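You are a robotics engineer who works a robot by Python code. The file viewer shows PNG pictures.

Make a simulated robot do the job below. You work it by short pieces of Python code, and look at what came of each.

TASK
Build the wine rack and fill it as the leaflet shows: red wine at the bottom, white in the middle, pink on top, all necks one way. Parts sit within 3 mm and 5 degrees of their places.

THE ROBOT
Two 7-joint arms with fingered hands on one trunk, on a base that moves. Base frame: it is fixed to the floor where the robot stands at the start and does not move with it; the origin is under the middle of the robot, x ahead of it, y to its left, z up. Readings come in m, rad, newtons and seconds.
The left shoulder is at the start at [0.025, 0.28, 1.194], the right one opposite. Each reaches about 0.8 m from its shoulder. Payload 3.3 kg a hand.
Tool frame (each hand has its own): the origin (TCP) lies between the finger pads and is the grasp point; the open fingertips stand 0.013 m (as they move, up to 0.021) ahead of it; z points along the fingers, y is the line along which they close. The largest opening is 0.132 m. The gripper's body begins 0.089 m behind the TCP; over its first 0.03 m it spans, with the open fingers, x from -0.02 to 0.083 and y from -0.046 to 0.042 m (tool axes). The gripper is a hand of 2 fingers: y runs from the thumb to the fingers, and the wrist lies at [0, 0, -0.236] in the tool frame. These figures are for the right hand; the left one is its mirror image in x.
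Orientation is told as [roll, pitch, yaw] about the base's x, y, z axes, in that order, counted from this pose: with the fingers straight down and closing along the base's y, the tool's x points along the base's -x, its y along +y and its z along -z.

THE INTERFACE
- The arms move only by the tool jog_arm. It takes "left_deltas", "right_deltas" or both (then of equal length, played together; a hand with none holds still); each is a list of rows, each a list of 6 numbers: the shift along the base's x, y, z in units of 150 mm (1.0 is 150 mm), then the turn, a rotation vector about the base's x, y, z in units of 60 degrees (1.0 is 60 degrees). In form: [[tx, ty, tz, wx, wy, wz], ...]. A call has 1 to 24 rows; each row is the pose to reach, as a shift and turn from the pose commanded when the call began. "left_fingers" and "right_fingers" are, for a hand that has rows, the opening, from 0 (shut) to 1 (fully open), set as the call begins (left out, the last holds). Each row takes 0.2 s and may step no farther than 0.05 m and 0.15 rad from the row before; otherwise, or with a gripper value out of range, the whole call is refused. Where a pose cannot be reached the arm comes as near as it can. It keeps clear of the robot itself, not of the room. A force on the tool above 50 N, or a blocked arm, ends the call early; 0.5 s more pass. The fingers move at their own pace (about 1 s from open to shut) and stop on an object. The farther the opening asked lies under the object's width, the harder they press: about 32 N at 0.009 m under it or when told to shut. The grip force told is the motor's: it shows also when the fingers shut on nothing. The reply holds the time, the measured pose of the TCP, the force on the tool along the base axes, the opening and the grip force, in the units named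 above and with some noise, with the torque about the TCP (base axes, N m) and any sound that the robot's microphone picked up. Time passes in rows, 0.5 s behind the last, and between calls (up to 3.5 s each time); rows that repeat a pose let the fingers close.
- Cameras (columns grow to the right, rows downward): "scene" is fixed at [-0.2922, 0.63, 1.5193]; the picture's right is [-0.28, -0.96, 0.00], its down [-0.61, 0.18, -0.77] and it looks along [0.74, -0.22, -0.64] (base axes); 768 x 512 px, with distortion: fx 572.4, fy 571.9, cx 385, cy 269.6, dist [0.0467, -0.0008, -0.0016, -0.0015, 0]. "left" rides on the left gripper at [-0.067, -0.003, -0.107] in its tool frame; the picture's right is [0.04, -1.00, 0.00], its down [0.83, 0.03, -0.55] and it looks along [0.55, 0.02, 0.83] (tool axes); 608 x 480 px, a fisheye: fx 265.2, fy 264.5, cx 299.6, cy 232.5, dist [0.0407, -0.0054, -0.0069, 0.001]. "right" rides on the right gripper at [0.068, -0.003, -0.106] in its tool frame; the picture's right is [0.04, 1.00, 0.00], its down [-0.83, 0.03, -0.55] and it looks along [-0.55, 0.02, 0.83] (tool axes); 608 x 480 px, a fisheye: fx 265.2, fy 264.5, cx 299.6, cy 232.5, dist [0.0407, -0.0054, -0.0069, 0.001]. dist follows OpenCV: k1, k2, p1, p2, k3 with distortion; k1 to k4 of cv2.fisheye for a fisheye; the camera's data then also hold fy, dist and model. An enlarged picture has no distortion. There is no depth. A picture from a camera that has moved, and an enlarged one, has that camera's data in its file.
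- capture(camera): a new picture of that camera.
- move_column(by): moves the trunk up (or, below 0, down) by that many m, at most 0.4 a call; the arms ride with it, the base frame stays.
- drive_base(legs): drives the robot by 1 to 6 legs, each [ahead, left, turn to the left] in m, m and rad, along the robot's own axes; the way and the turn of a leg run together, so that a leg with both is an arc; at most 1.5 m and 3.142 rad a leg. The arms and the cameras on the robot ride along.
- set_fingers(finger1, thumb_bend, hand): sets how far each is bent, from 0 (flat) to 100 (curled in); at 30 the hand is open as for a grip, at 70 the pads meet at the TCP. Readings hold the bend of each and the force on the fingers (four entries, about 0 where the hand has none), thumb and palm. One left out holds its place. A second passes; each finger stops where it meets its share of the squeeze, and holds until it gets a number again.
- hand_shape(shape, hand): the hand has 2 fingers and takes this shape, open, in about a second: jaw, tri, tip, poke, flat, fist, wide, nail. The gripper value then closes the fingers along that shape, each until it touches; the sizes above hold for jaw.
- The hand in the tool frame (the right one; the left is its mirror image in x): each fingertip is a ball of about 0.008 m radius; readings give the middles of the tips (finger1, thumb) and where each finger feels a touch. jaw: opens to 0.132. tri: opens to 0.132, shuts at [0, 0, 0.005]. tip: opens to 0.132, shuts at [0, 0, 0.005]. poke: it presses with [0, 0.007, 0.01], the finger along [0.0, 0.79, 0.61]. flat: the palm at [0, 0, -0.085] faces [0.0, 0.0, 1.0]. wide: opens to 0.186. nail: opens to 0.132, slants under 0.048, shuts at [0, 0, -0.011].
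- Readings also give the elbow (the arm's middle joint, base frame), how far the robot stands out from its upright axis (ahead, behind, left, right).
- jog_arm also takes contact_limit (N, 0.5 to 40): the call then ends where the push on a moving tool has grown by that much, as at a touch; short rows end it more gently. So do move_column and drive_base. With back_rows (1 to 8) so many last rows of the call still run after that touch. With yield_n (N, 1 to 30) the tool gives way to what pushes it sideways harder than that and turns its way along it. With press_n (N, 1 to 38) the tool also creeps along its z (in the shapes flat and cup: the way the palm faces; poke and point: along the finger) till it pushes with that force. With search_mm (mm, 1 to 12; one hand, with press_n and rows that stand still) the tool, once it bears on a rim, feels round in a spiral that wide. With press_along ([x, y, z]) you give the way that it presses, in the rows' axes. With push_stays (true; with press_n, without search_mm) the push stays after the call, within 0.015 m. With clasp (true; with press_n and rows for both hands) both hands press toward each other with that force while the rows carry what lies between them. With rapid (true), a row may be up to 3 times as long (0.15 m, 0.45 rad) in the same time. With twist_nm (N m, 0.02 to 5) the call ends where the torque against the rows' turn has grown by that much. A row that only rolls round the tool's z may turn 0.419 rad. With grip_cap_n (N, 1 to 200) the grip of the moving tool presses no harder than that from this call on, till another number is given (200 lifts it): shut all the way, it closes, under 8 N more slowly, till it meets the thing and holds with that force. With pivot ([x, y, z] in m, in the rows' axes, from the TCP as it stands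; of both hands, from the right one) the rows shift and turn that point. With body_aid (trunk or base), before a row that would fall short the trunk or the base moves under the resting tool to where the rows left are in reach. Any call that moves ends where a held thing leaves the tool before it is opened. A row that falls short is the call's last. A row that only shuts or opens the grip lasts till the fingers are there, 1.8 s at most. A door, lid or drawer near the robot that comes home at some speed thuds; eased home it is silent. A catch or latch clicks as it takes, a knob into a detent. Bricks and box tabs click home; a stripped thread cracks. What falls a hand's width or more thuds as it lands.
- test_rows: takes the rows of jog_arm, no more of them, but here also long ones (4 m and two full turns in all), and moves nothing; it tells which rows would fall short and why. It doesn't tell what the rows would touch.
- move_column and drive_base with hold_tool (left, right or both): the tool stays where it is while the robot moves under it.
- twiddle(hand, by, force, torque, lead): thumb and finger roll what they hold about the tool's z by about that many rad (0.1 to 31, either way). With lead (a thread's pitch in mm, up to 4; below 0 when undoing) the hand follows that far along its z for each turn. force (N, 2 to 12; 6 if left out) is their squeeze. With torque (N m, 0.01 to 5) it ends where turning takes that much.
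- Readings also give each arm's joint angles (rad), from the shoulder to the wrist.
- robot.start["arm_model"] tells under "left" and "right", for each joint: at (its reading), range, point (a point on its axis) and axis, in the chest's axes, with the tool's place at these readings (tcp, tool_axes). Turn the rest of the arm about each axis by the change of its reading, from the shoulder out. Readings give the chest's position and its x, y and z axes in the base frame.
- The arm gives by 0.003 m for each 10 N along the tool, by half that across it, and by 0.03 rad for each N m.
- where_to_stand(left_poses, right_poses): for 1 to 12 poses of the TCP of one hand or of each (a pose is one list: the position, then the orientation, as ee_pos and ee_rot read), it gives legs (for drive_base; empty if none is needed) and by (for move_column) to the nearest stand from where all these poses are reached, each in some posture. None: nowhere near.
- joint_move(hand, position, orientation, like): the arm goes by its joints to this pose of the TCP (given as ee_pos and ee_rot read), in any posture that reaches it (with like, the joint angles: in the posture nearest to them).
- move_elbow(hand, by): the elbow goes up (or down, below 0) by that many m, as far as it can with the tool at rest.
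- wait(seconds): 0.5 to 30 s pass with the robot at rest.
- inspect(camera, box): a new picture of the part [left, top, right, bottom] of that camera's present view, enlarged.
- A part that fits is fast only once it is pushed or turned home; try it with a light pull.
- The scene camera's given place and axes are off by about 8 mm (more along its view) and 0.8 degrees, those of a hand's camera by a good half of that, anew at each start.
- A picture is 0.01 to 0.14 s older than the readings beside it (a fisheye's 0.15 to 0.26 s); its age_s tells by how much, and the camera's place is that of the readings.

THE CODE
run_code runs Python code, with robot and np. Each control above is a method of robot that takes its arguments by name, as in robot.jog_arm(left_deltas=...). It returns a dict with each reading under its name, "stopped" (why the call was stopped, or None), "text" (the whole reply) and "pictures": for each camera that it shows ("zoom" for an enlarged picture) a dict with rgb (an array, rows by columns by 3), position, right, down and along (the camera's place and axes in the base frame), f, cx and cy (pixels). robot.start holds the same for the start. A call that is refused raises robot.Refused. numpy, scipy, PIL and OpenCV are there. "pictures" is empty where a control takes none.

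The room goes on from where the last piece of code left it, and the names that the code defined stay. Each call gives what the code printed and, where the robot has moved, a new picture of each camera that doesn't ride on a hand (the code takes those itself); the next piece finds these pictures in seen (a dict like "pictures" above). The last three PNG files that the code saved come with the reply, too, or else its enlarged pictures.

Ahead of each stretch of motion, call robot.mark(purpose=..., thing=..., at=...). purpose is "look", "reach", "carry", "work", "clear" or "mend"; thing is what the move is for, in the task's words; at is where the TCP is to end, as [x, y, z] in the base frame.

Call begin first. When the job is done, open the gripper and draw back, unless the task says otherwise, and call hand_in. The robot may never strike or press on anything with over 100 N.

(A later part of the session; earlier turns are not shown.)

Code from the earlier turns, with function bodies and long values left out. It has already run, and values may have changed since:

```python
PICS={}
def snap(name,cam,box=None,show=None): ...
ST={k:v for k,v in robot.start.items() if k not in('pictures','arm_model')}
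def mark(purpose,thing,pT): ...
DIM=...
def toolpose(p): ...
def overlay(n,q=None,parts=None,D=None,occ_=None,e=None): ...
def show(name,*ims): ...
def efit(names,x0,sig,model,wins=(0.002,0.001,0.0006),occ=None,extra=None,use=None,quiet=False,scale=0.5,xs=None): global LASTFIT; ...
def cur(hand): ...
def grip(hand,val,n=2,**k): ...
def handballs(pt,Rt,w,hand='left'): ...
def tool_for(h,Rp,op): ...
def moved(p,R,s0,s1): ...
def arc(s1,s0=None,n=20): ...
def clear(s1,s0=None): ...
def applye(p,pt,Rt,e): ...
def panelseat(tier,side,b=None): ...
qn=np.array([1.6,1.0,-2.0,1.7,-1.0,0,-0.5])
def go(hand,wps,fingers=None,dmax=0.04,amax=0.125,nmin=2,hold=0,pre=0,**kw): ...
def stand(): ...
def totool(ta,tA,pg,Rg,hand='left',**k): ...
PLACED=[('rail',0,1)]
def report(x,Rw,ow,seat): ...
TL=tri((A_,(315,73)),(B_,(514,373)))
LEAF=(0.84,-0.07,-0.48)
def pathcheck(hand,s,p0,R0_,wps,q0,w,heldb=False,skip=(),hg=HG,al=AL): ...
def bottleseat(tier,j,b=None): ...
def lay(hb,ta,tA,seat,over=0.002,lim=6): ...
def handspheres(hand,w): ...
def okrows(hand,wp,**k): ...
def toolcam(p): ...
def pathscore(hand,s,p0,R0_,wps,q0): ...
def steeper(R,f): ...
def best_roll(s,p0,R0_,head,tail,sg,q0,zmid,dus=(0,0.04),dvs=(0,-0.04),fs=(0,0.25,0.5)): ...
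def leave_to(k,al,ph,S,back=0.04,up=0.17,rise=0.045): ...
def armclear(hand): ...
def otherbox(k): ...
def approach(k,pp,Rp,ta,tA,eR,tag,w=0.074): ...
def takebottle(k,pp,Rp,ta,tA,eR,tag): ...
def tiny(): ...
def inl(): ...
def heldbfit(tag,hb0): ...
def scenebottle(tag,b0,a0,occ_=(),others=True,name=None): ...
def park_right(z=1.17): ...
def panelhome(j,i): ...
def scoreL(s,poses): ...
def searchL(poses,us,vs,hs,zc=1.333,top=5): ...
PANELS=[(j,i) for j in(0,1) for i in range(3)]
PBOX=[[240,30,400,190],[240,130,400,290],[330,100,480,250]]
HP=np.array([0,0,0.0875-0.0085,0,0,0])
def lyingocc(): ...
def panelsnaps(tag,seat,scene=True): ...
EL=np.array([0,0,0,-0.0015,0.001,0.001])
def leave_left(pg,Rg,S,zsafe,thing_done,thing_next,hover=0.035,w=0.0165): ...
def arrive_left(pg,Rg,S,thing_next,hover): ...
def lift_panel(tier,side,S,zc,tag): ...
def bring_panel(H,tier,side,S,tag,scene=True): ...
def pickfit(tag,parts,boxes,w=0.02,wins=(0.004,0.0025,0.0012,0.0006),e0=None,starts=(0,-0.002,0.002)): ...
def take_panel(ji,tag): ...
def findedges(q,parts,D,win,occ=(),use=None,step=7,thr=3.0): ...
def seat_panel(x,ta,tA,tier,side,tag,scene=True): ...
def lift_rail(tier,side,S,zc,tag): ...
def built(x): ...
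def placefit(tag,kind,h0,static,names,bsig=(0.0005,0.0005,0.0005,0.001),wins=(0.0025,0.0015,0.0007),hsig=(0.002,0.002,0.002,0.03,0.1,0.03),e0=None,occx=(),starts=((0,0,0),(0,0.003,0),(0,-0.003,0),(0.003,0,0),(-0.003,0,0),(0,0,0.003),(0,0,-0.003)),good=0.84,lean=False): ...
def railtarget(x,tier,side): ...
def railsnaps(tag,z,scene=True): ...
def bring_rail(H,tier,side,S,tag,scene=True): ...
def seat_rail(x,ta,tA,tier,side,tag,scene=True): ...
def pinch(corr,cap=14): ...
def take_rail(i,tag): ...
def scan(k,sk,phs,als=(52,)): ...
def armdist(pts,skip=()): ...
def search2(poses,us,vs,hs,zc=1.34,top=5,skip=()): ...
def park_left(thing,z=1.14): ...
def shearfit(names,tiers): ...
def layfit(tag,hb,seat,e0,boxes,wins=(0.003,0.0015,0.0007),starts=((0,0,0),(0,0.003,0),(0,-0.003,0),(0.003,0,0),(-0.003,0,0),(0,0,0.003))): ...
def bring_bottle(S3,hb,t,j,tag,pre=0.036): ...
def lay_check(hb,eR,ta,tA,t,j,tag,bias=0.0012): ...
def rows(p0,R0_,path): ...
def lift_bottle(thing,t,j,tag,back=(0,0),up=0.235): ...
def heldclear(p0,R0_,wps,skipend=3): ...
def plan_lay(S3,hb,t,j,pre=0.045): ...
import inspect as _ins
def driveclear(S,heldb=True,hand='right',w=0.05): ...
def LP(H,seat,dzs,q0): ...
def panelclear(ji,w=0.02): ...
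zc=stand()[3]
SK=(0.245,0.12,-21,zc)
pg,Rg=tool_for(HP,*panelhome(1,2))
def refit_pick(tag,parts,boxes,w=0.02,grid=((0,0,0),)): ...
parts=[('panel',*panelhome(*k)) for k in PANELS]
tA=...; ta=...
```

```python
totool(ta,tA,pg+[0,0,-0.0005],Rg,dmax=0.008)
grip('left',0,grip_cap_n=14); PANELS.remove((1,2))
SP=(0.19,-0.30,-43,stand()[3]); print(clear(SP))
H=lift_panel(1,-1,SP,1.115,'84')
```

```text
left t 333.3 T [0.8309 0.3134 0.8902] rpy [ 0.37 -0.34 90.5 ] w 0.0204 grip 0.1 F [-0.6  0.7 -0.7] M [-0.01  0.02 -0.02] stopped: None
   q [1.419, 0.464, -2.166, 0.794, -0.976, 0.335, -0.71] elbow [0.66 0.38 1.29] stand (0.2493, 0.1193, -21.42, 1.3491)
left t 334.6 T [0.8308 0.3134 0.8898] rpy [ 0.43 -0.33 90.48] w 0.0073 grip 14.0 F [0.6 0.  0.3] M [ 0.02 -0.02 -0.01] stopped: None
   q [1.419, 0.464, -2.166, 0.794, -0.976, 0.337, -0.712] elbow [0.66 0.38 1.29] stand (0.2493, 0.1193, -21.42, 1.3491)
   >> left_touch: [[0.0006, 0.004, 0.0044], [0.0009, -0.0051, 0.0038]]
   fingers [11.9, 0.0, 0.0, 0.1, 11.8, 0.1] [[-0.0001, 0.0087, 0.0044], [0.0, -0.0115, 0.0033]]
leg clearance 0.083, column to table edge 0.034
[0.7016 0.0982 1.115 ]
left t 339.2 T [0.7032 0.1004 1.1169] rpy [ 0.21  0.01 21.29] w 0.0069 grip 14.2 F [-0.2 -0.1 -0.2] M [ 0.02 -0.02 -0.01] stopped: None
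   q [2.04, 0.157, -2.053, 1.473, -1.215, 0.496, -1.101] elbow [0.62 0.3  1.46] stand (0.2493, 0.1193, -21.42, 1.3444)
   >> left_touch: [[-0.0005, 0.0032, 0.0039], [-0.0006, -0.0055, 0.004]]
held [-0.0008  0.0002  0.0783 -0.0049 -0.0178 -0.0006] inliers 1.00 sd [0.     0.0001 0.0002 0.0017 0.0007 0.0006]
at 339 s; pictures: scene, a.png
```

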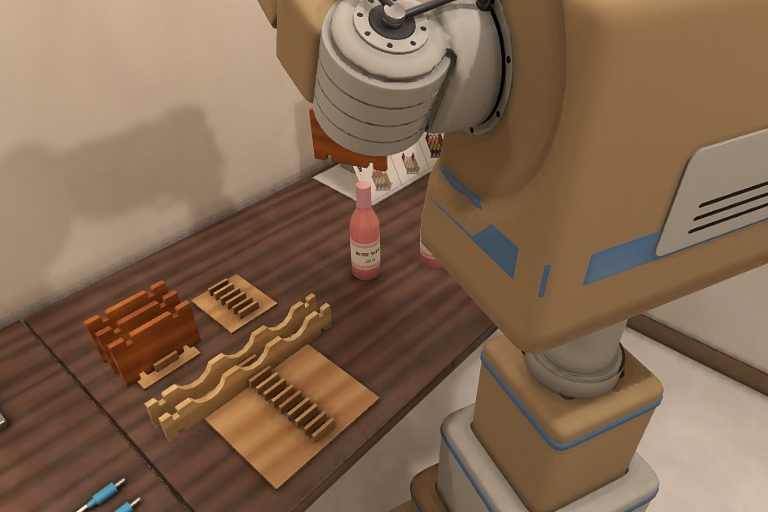

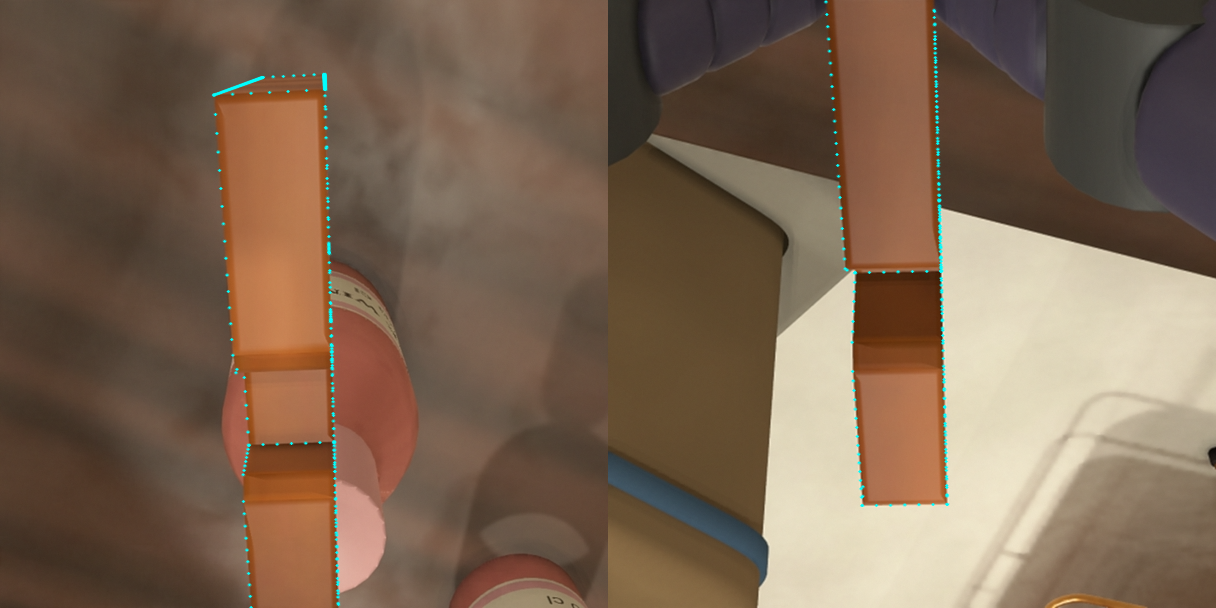

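```python
SP=(0.19,-0.30,-43,stand()[3]); print(driveclear(SP,False,'left',0.01),driveclear(SP,False,'right',0.06))
x,ta,tA=bring_panel(H,1,-1,SP,'85')
```

```text
(0.106, 'pink1') (0.157, 'lying1+0')
leg clearance 0.083, column to table edge 0.034
drove to (0.1884, -0.3061, -42.73, 1.3439) t 342.2 None
left t 343.8 T [ 0.6049 -0.4851  1.0569] rpy [ 0.94 -0.44 -0.07] w 0.0069 grip 14.1 F [ 0.6 -0.8 -0.3] M [ 0.02 -0.01  0.  ] stopped: None
   q [1.913, 0.148, -2.091, 1.471, -1.152, 0.377, -1.08] elbow [ 0.61 -0.29  1.43] stand (0.1886, -0.3058, -42.73, 1.3446)
   >> left_touch: [[-0.0001, 0.0034, 0.0043], [0.0005, -0.0054, 0.0037]]
inliers [0.65, 0.5, 0.67, 0.51, 0.49, 0.61, 0.64] 
h [-0.0008  0.0002  0.0785 -0.0072 -0.0173 -0.0002] e [ 0.0017  0.0022  0.0004 -0.0002 -0.0001  0.0003] b [ 0.6035 -0.3511  0.8194 -0.002 ]
offset mm [ -1.1   0.1 -34.7] rot deg [-0.05 -0.1  -0.06]
at 344 s; pictures: scene, a.png, b.png
```

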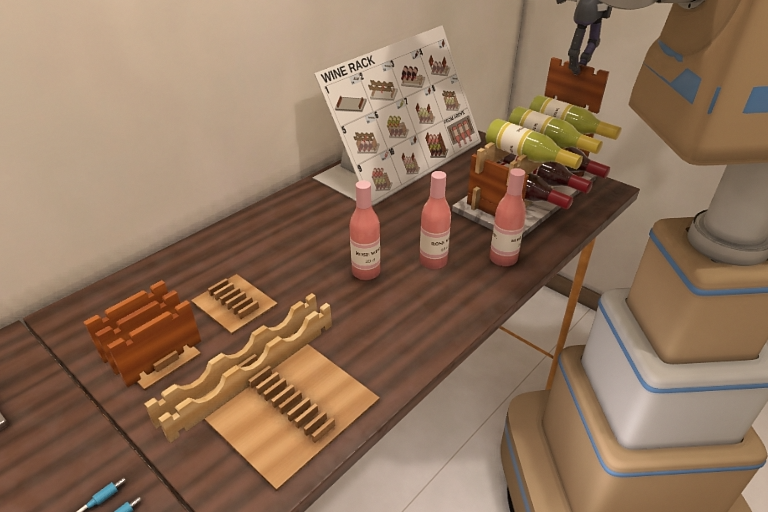

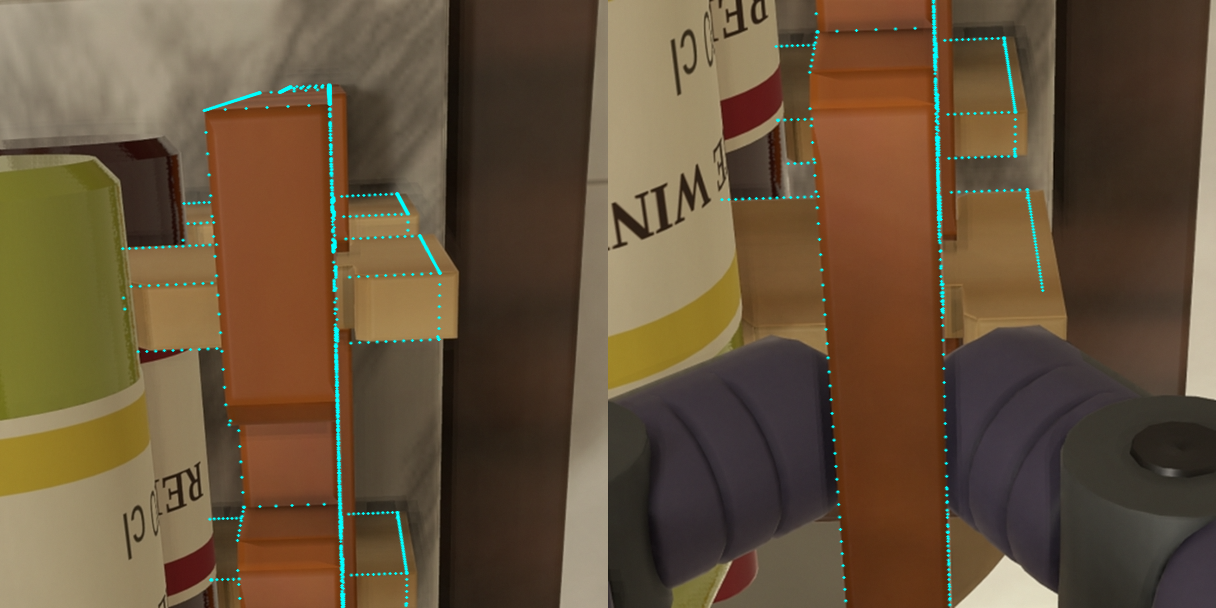

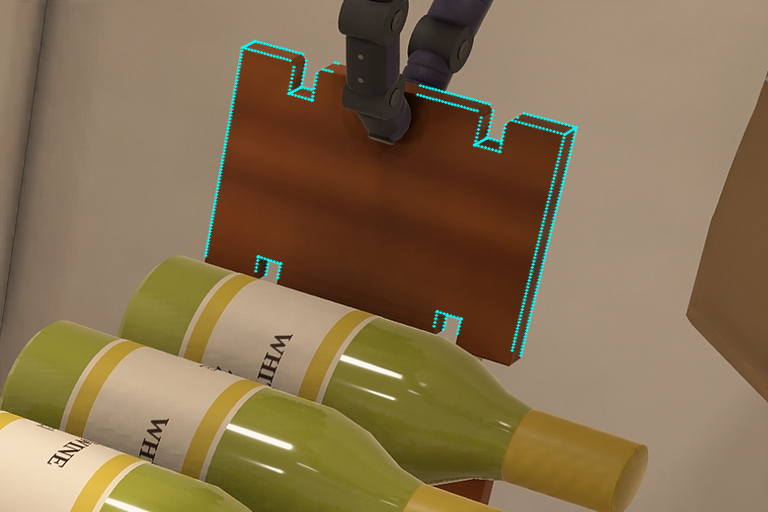

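```python
nm=[n for n in PICS if n[1:].startswith('85_') and n[-1]!='0']
x,(kk,Rw,ow),(ta,tA)=placefit('85','panel',x['h'],built,nm,occx=lyingocc(),e0=EL,hsig=(0.001,0.001,0.001,0.02,0.02,0.02),starts=((0,0.003,0),(0,0.004,0),(0,0.005,0),(0,-0.003,0),(0,-0.0045,0))); report(x,Rw,ow,panelseat(1,-1,x['b']))
show('a.png',overlay('L85_c'),overlay('L85_d'))
```

```text
inliers [0.79, 0.58, 0.42, 0.65, 0.66] 
h [-0.0008  0.0001  0.0785 -0.0074 -0.0173 -0.0003] e [-0.0029  0.0019 -0.0016 -0.0012  0.0027  0.0011] b [ 0.6025 -0.3519  0.82   -0.0025]
offset mm [ -1.   -2.8 -35. ] rot deg [ 0.21 -0.09  0.03]
at 344 s; pictures: a.png
```

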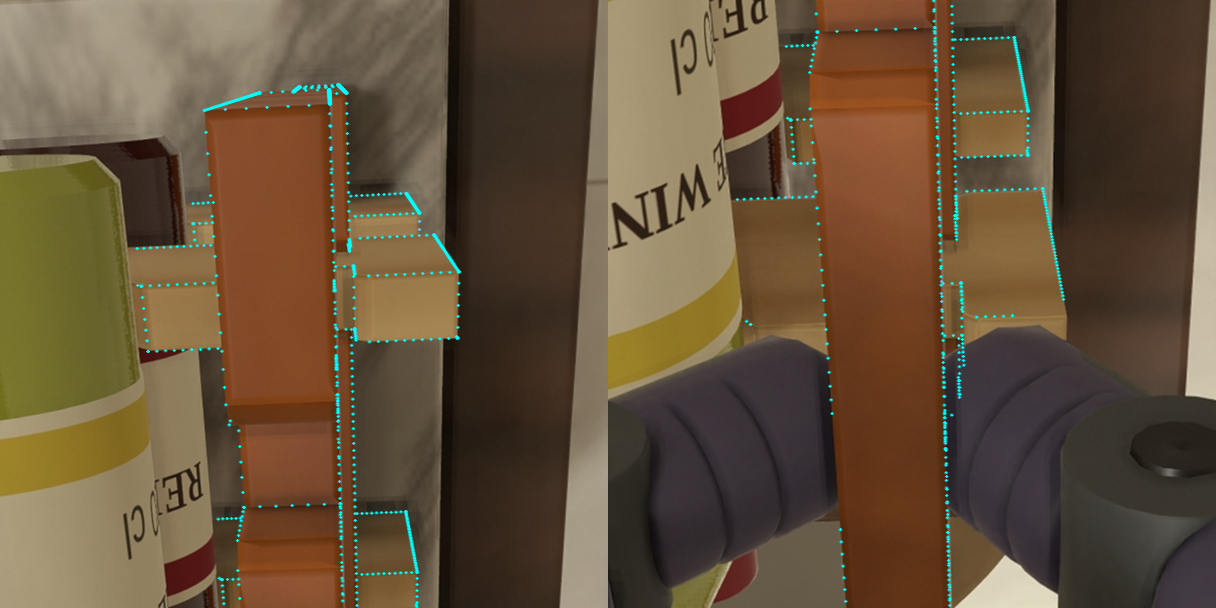

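```python
src=_ins.getsource(placefit).replace("es=(e0 if best is None else best[1][key])+np.r_[0,0,0,s]","es=(e0 if best is None or best[0]<0.74 else best[1][key])+np.r_[0,0,0,s]")
exec(src)
x,ta,tA=seat_panel(x,ta,tA,1,-1,'86')
```

```text
left t 346.3 T [ 0.6026 -0.4885  1.0199] rpy [ 0.91 -0.48  0.01] w 0.007 grip 14.0 F [0.9 0.2 2. ] M [ 0.06 -0.04  0.01] stopped: None
   q [1.829, 0.12, -2.121, 1.422, -1.11, 0.323, -1.087] elbow [ 0.61 -0.3   1.4 ] stand (0.1886, -0.3058, -42.73, 1.3447)
   >> left_touch: [[0.0004, 0.0036, 0.0041], [-0.0002, -0.0056, 0.0045]]
left above seat mm: -1.9
inliers [0.73, 0.64, 0.73, 0.73] 
h [-0.0009  0.0002  0.0786 -0.0089 -0.0179  0.0011] e [-0.0005  0.0043 -0.001   0.0004  0.002   0.0025] b [ 0.6026 -0.3516  0.8194 -0.0029]
offset mm [ 0.2  1.4 -0. ] rot deg [ 0.14 -0.27 -0.18]
at 346 s; pictures: scene, a.png
```

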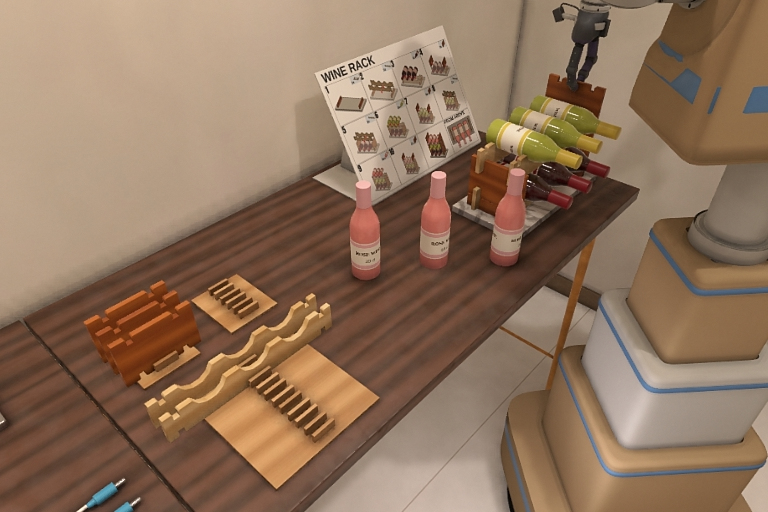

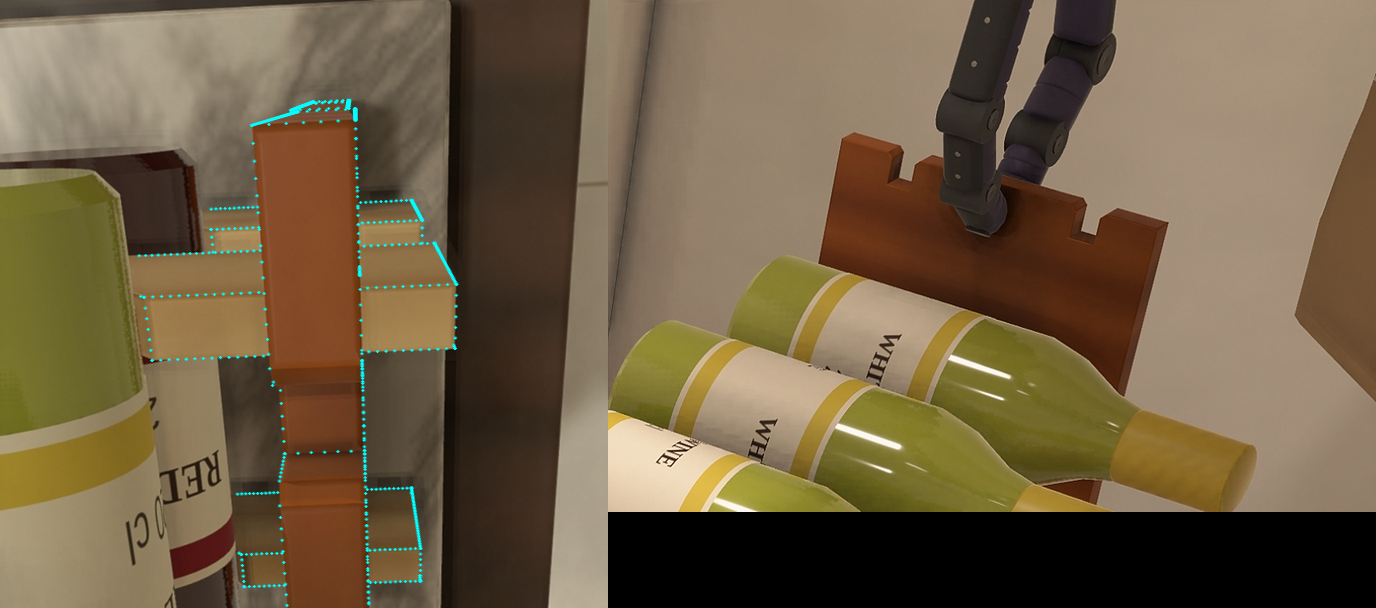

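```python
PLACED.append(('panel',1,-1)); zc=stand()[3]
print(searchL(LP(HP,panelhome(0,2),(0,0.11),qn),(0.22,0.23,0.24),(0.2,0.23,0.26),(-28,-25,-21),zc=zc,top=6))
SK=(0.23,0.23,-24,zc); print(clear(SK))
pg,Rg=tool_for(HP,*panelhome(0,2))
pa,Ra=moved([pg[0]-0.02,pg[1],1.085],Rg,SK,stand()); print(pa)
print([np.round(a,3) for a in arc(SK)[::3]]); tiny()
```

```text
[(0.26, 0.24, 0.26, -21), (0.25, 0.24, 0.26, -25), (0.25, 0.24, 0.23, -21), (0.25, 0.24, 0.2, -21), (0.25, 0.23, 0.26, -25), (0.25, 0.23, 0.23, -25)]
leg clearance 0.080, column to table edge 0.045
[ 0.8157 -0.2621  1.085 ]
[array([  0.189,  -0.306, -42.73 ]), array([  0.207,  -0.223, -39.773]), array([  0.221,  -0.138, -36.815]), array([  0.23 ,  -0.054, -33.858]), array([  0.235,   0.031, -30.901]), array([  0.236,   0.117, -27.943]), array([  0.232,   0.202, -24.986])]
at 346 s; pictures: none, as the robot has not moved
```

```python
def leave_left(pg,Rg,S,zsafe,thing_done,thing_next,dry=False,du=-0.02):
    p,R=cur('left'); pa,Ra=moved([pg[0]+du,pg[1],zsafe],Rg,S,stand())
    wp=[(p+[0,0,0.03],None),(p+[0,0,max(0.05,min(0.1,zsafe-p[2]-0.02))],None),(pa,Ra)]
    pathcheck('left',stand(),p+[0,0,0.028],R,wp,ST['left_joint angles'],0.02)
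    okrows('left',wp)
    if dry: return wp
    mark('clear',thing_done,pa)
    go('left',wp,fingers=0.019/0.132,pre=1,dmax=0.035)
print(LEAF,TL)
leave_left(pg,Rg,SK,1.085,'side panel','side panel',dry=True,du=-0.05); tiny()
```

```text
(0.84, -0.07, -0.48) (array([ 0.9823, -0.0782,  1.0661]), [0.0018, 0.0018])
err 0.000 mg 0.19 j2max 0.88 q [ 2.14  0.88 -2.31  1.54 -1.28  0.34 -0.56] {'hand': (0.029, 'panel8', 0), 'arm': (0.183, 'wall', 12), 'held': (9,)}
at 346 s; pictures: scene
```

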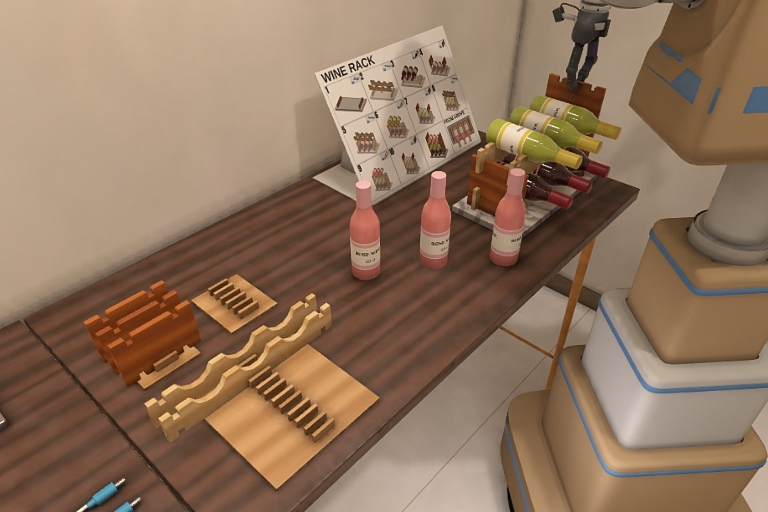

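```python
leave_left(pg,Rg,SK,1.085,'side panel','side panel',du=-0.05)
arrive_left(pg,Rg,SK,'side panel',0.035)
def robustpick(tag,parts,boxes,w=0.02,e0=None,grid=((0,0,0),(0,-0.003,0),(0,0.003,0),(-0.003,0,0),(0.003,0,0),(0,0,0.003),(0,0,-0.003))):
    names=[]; e0=EL if e0 is None else e0
    for i,b in enumerate(boxes): n='L%s_%d'%(tag,i+1); snap(n,'left',b); names.append(n)
    pl_=PICS[names[0]]; pt,Rt=toolpose(pl_); key='eL'+tag; best=None; log=[]
    for g in grid:
        es=e0+np.r_[0,0,0,g]
        x,sd=efit(names,{key:e0},{key:(0.004,)*3+(0.004,)*3},lambda x,n:(parts,DIM),wins=(0.003,0.0015,0.0007),occ=lambda n:handballs(*applye(pl_,pt,Rt,es),w),xs={key:es},quiet=True); sc=inl(); log.append(round(float(sc),2))
        if best is None or sc>best[0]: best=(sc,x[key],LASTFIT)
    globals()['LASTFIT']=best[2]; print('inliers',log,'e',best[1]); return best[1],applye(pl_,pt,Rt,best[1])
PBOX2=[PBOX[0],PBOX[1],[130,100,280,250]]
parts=[('panel',*panelhome(*k)) for k in PANELS]
e,(ta,tA)=robustpick('87',parts,PBOX2); print((pg-ta)*1000)
show('a.png',overlay('L87_1'),overlay('L87_2'),overlay('L87_3'))
```

```text
err 0.000 mg 0.19 j2max 0.88 q [ 2.14  0.88 -2.31  1.54 -1.28  0.34 -0.56] {'hand': (0.029, 'panel8', 0), 'arm': (0.183, 'wall', 12), 'held': (9,)}
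left t 351.3 T [ 0.7876 -0.2533  1.0857] rpy [ 0.21  0.16 71.43] w 0.0191 grip 0.0 F [ 0.4  0.  -0.6] M [0.03 0.03 0.  ] stopped: None
   q [2.073, 0.894, -2.231, 1.513, -1.328, 0.323, -0.588] elbow [ 0.67 -0.08  1.43] stand (0.1885, -0.3058, -42.73, 1.3464)
leg clearance 0.080, column to table edge 0.045
drove to (0.2161, 0.2253, -23.25, 1.3453) t 354.9 None
left t 357.3 T [0.8319 0.4733 0.9245] rpy [-0.06  0.15 90.47] w 0.0191 grip 0.1 F [0.7 0.4 0.4] M [ 0.03 -0.02  0.  ] stopped: None
   q [1.513, 0.599, -2.243, 0.761, -0.998, 0.449, -0.838] elbow [0.63 0.51 1.31] stand (0.2161, 0.2249, -23.31, 1.3441)
inliers [0.77, 0.77, 0.46, 0.77, 0.78, 0.77, 0.76] e [ 0.0006 -0.0004  0.0002 -0.0016 -0.      0.0025]
[ -0.5627  -0.5966 -35.5756]
at 357 s; pictures: scene, a.png
```

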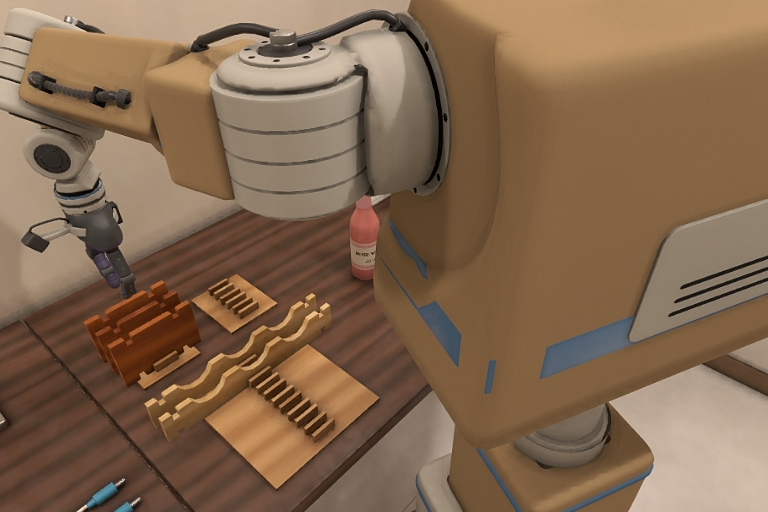

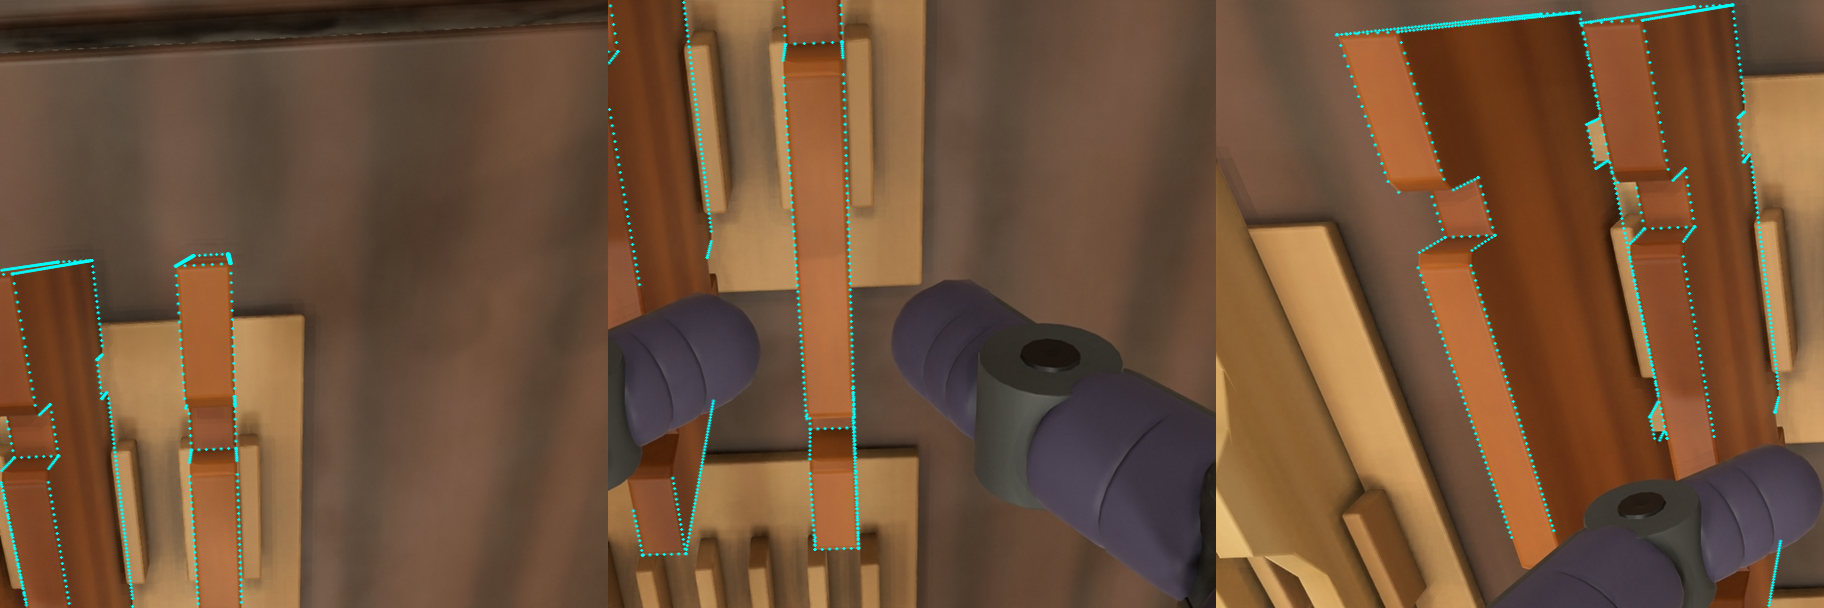

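```python
p,R=cur('left'); okrows('left',[(p+pg-ta+[0.001,0,0],None)])
totool(ta,tA,pg+[0.001,0,0],Rg,dmax=0.008,contact_limit=3)
e,(ta,tA)=robustpick('88',parts,PBOX2,e0=e); print((pg-ta)*1000,ST['left_finger forces'])
show('a.png',overlay('L88_1'),overlay('L88_2'),overlay('L88_3'))
if np.abs(pg-ta).max()>0.0032: raise Exception('off')
grip('left',0,grip_cap_n=14); PANELS.remove((0,2))
```

```text
left t 359.6 T [0.8311 0.4746 0.8921] rpy [ 0.04  0.09 90.43] w 0.0171 grip 0.1 F [-0.   0.1  0.2] M [ 0.04  0.   -0.01] stopped: stopped in row 6 (left hand): the force on the tool changed by as much as was asked; the commanded pose now lies on the row's line, as far along as the tool got
   q [1.403, 0.531, -2.272, 0.618, -0.92, 0.51, -0.838] elbow [0.63 0.49 1.28] stand (0.2161, 0.2249, -23.31, 1.3441)
inliers [0.51, 0.48, 0.31, 0.43, 0.51, 0.5, 0.5] e [ 0.0046 -0.0131  0.0009 -0.0032 -0.0016  0.0016]
[ 0.3781 -0.8369 -1.9356] [0.0, 0.1, 0.0, 0.0, 0.1, 0.0]
left t 361.3 T [0.8307 0.4738 0.8923] rpy [-0.06  0.03 90.46] w 0.0028 grip 14.2 F [-0.1  0.1 -0.1] M [ 0.01 -0.01  0.01] stopped: None
   q [1.407, 0.534, -2.271, 0.623, -0.922, 0.506, -0.838] elbow [0.63 0.49 1.28] stand (0.2161, 0.2249, -23.31, 1.3441)
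   >> left_touch: [[0.0001, 0.0045, 0.0044], [-0.0003, -0.0041, 0.0043]]
   fingers [14.1, 0.0, 0.0, 0.1, 14.1, 0.0] [[-0.0001, 0.0091, 0.0048], [-0.0002, -0.0093, 0.0046]]
at 361 s; pictures: scene, a.png
```

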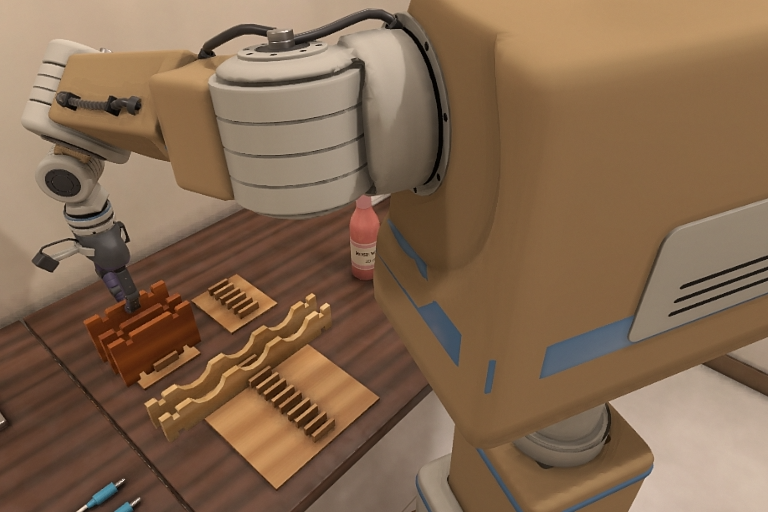

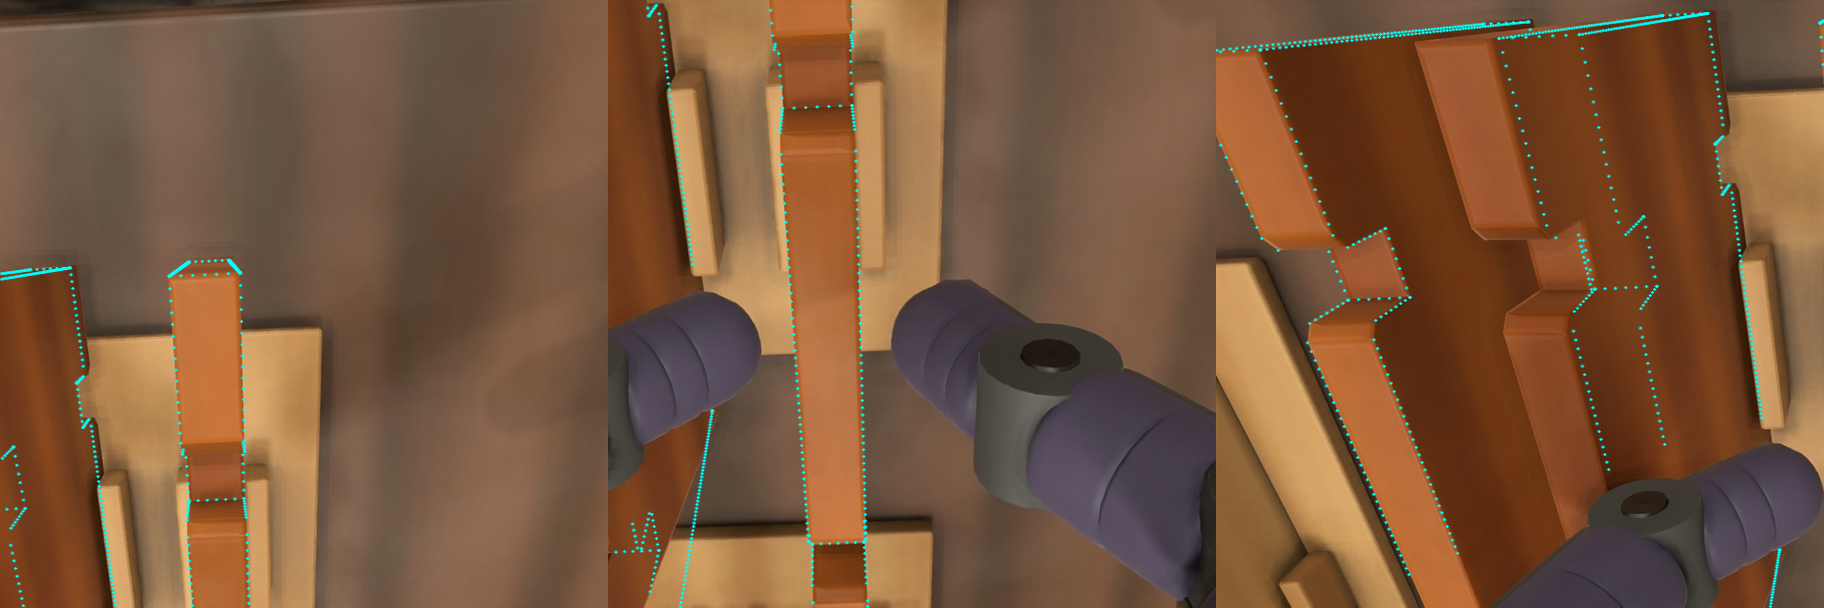

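```python
snap('L89_a','left',[150,100,400,330]); snap('S89_a','scene',[70,250,220,400]); show('a.png',PICS['L89_a']['rgb'],PICS['S89_a']['rgb']); print({k:v for k,v in ST.items() if k.startswith('left')})
```

```text
{'left_ee_pos': [0.4781, 0.8289, 0.8915], 'left_ee_rot': [0.0, 0.001, 2.11], 'left_ft_force': [-0.1, 0.0, -0.1], 'left_ft_torque': [0.01, 0.0, 0.01], 'left_width': 0.0028, 'left_finger_force': 14.2, 'left_shape': 'jaw', 'left_bend': [69.0, 68.0], 'left_finger forces': [14.1, 0.0, 0.0, 0.1, 14.1, 0.0], 'left_fingertips': [[-0.0001, 0.0091, 0.0048], [-0.0002, -0.0093, 0.0046]], 'left_joint angles': [1.407, 0.534, -2.271, 0.623, -0.922, 0.506, -0.838], 'left_elbow': [0.2952, 0.7407, 1.2816], "left joints allow a turn about the tool's z of": [2.443, -4.014], 'left_mean force': [-0.02, 0.11, 0.3], 'left_touch': [[0.0001, 0.0045, 0.0044], [-0.0003, -0.0041, 0.0043]]}
at 361 s; pictures: a.png
```

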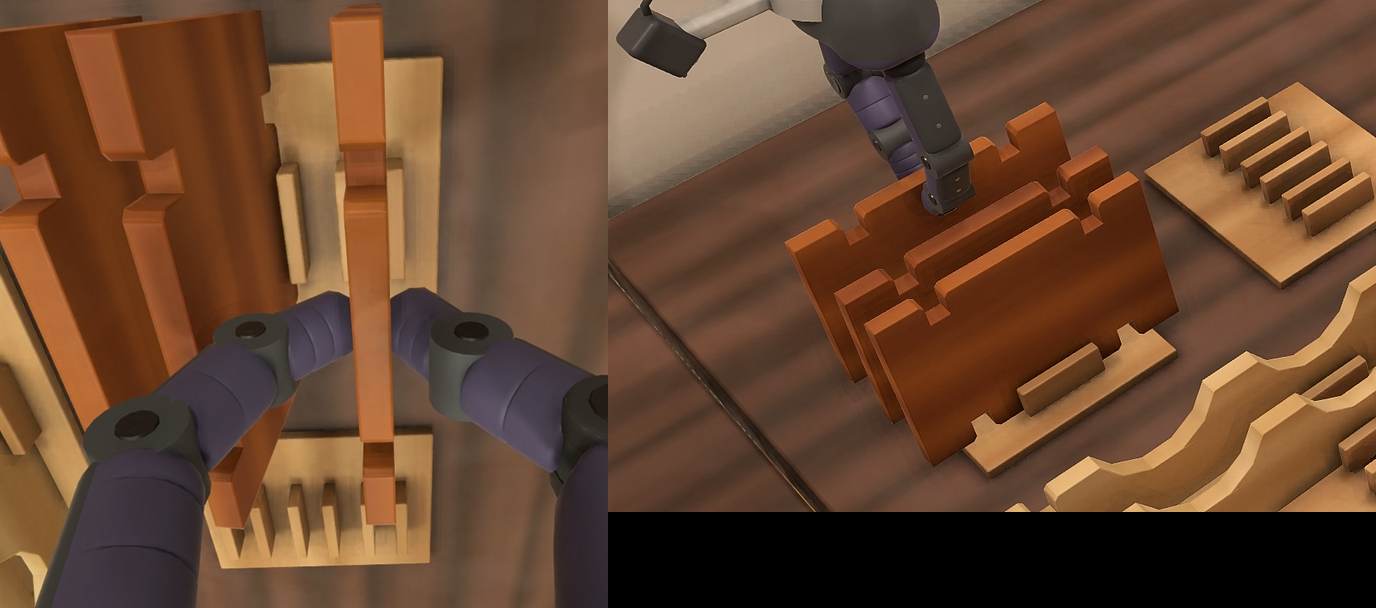

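```python
SP=(0.20,-0.15,-29,stand()[3]); print(clear(SP))
H=lift_panel(1,1,SP,1.115,'90')
```

```text
leg clearance 0.146, column to table edge 0.069
[0.6243 0.1984 1.115 ]
left t 367.1 T [0.6232 0.1989 1.1146] rpy [-0.17  0.12  5.53] w 0.0028 grip 14.0 F [ 0.5  0.1 -0.2] M [0.03 0.02 0.  ] stopped: None
   q [2.065, 0.213, -1.986, 1.731, -1.189, 0.424, -1.136] elbow [0.6  0.41 1.47] stand (0.2161, 0.2249, -23.31, 1.3448)
   >> left_touch: [[-0.0005, 0.0039, 0.0056], [-0.0003, -0.0048, 0.0053]]
held [-0.0005  0.0009  0.0799  0.0032 -0.0263  0.    ] inliers 0.94 sd [0.     0.0001 0.0001 0.0017 0.0007 0.0006]
at 367 s; pictures: scene, a.png
```

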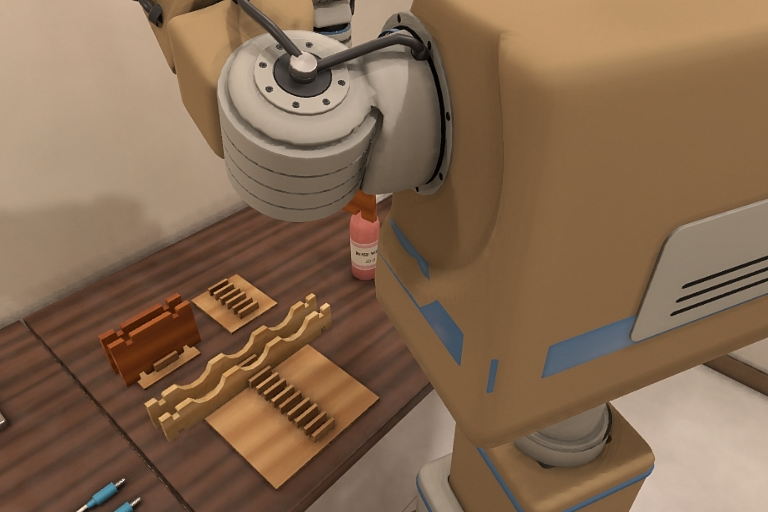

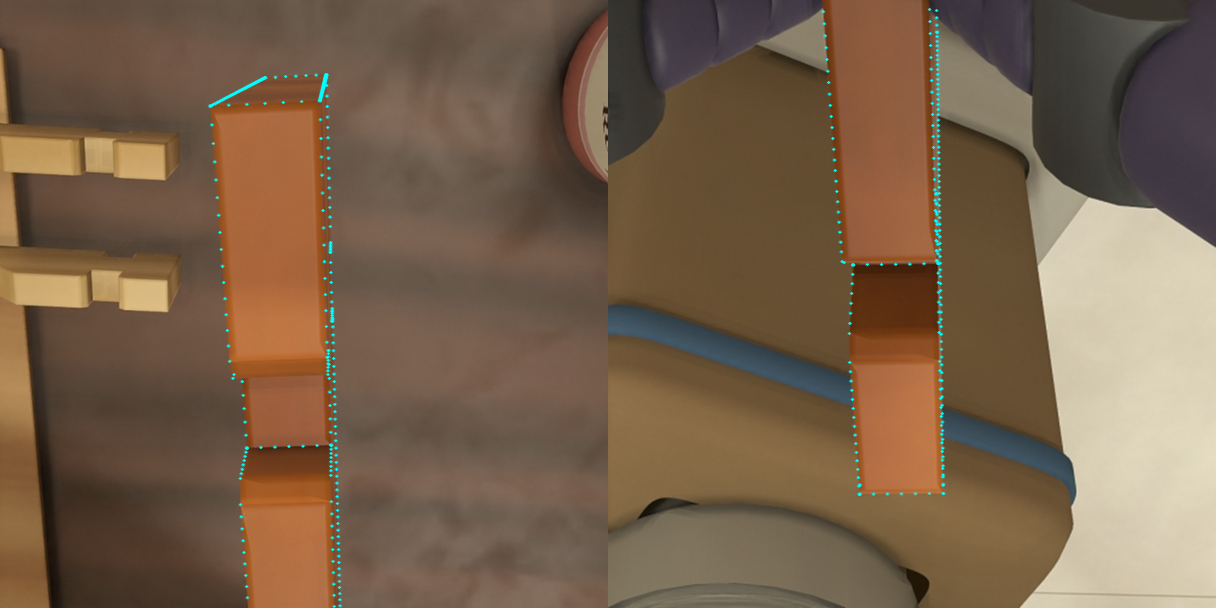

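```python
x,ta,tA=bring_panel(H,1,1,SP,'91')
```

```text
leg clearance 0.146, column to table edge 0.069
drove to (0.1969, -0.1513, -28.87, 1.345) t 369.9 None
left t 371.0 T [ 0.6042 -0.2163  1.0586] rpy [1.5  0.34 0.03] w 0.0028 grip 14.2 F [-0.7 -0.  -1. ] M [-0.04 -0.02 -0.02] stopped: None
   q [1.937, 0.164, -2.047, 1.67, -1.145, 0.33, -1.15] elbow [ 0.61 -0.03  1.44] stand (0.1969, -0.151, -28.87, 1.3453)
   >> left_touch: [[-0.0002, 0.0034, 0.0051], [0.0002, -0.0045, 0.0047]]
inliers [0.73, 0.71, 0.5, 0.73, 0.54, 0.64, 0.73] 
h [-0.0004  0.001   0.0805 -0.0006 -0.0137 -0.0004] e [-0.0042  0.0024 -0.0042 -0.0003  0.0028  0.0016] b [ 0.6029 -0.3516  0.8192 -0.0026]
offset mm [  1.4  -3.8 -36. ] rot deg [-0.48 -0.51  0.09]
at 371 s; pictures: scene, a.png, b.png
```

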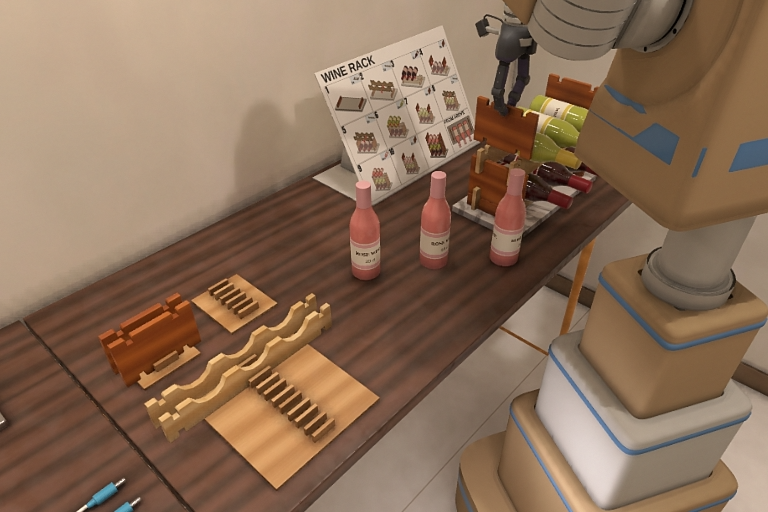

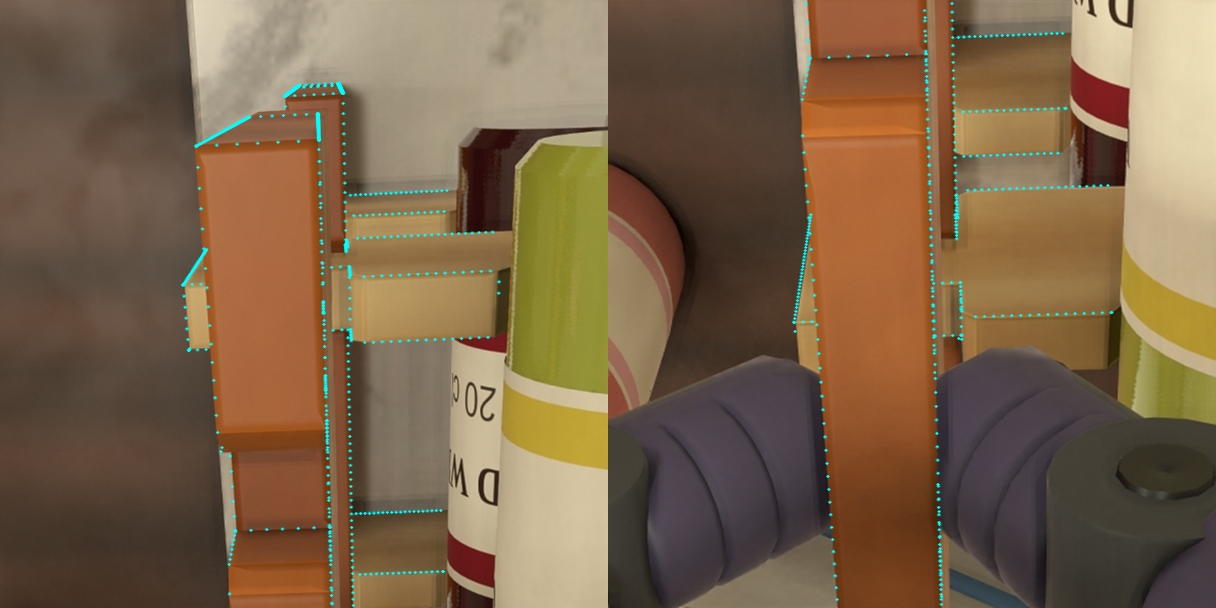

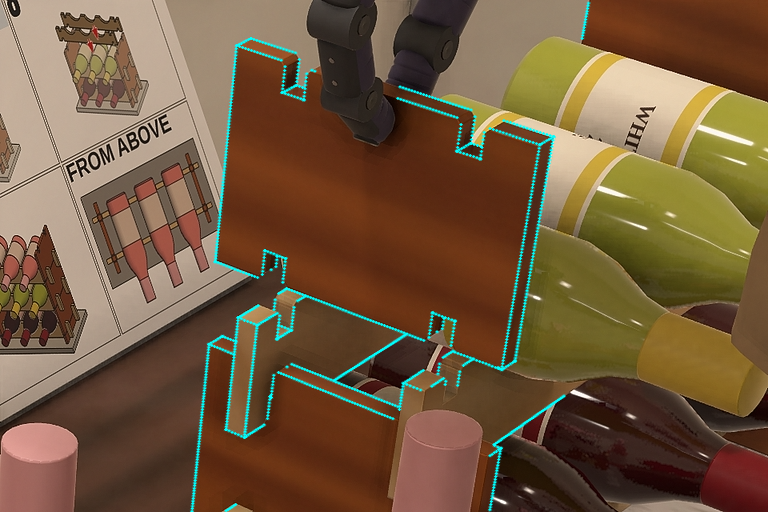

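```python
x,ta,tA=seat_panel(x,ta,tA,1,1,'92')
```

```text
left t 373.5 T [ 0.6047 -0.2175  1.0226] rpy [ 0.96 -0.17 -0.02] w 0.0031 grip 14.3 F [0.2 0.2 4.5] M [0.04 0.03 0.  ] stopped: None
   q [1.854, 0.147, -2.082, 1.644, -1.101, 0.243, -1.155] elbow [ 0.61 -0.03  1.41] stand (0.1969, -0.151, -28.87, 1.3446)
   >> left_touch: [[-0.0009, 0.0041, 0.0056], [-0.0003, -0.0054, 0.0038]]
left above seat mm: -0.0
inliers [0.77, 0.77, 0.81, 0.79] 
h [-0.0004  0.001   0.08   -0.0062 -0.0134  0.0011] e [-0.0037 -0.0012 -0.0046 -0.0003  0.0007  0.0013] b [ 0.6029 -0.3514  0.8194 -0.003 ]
offset mm [-0.   0.4  0.2] rot deg [ 0.02 -0.12  0.05]
at 373 s; pictures: scene, a.png
```

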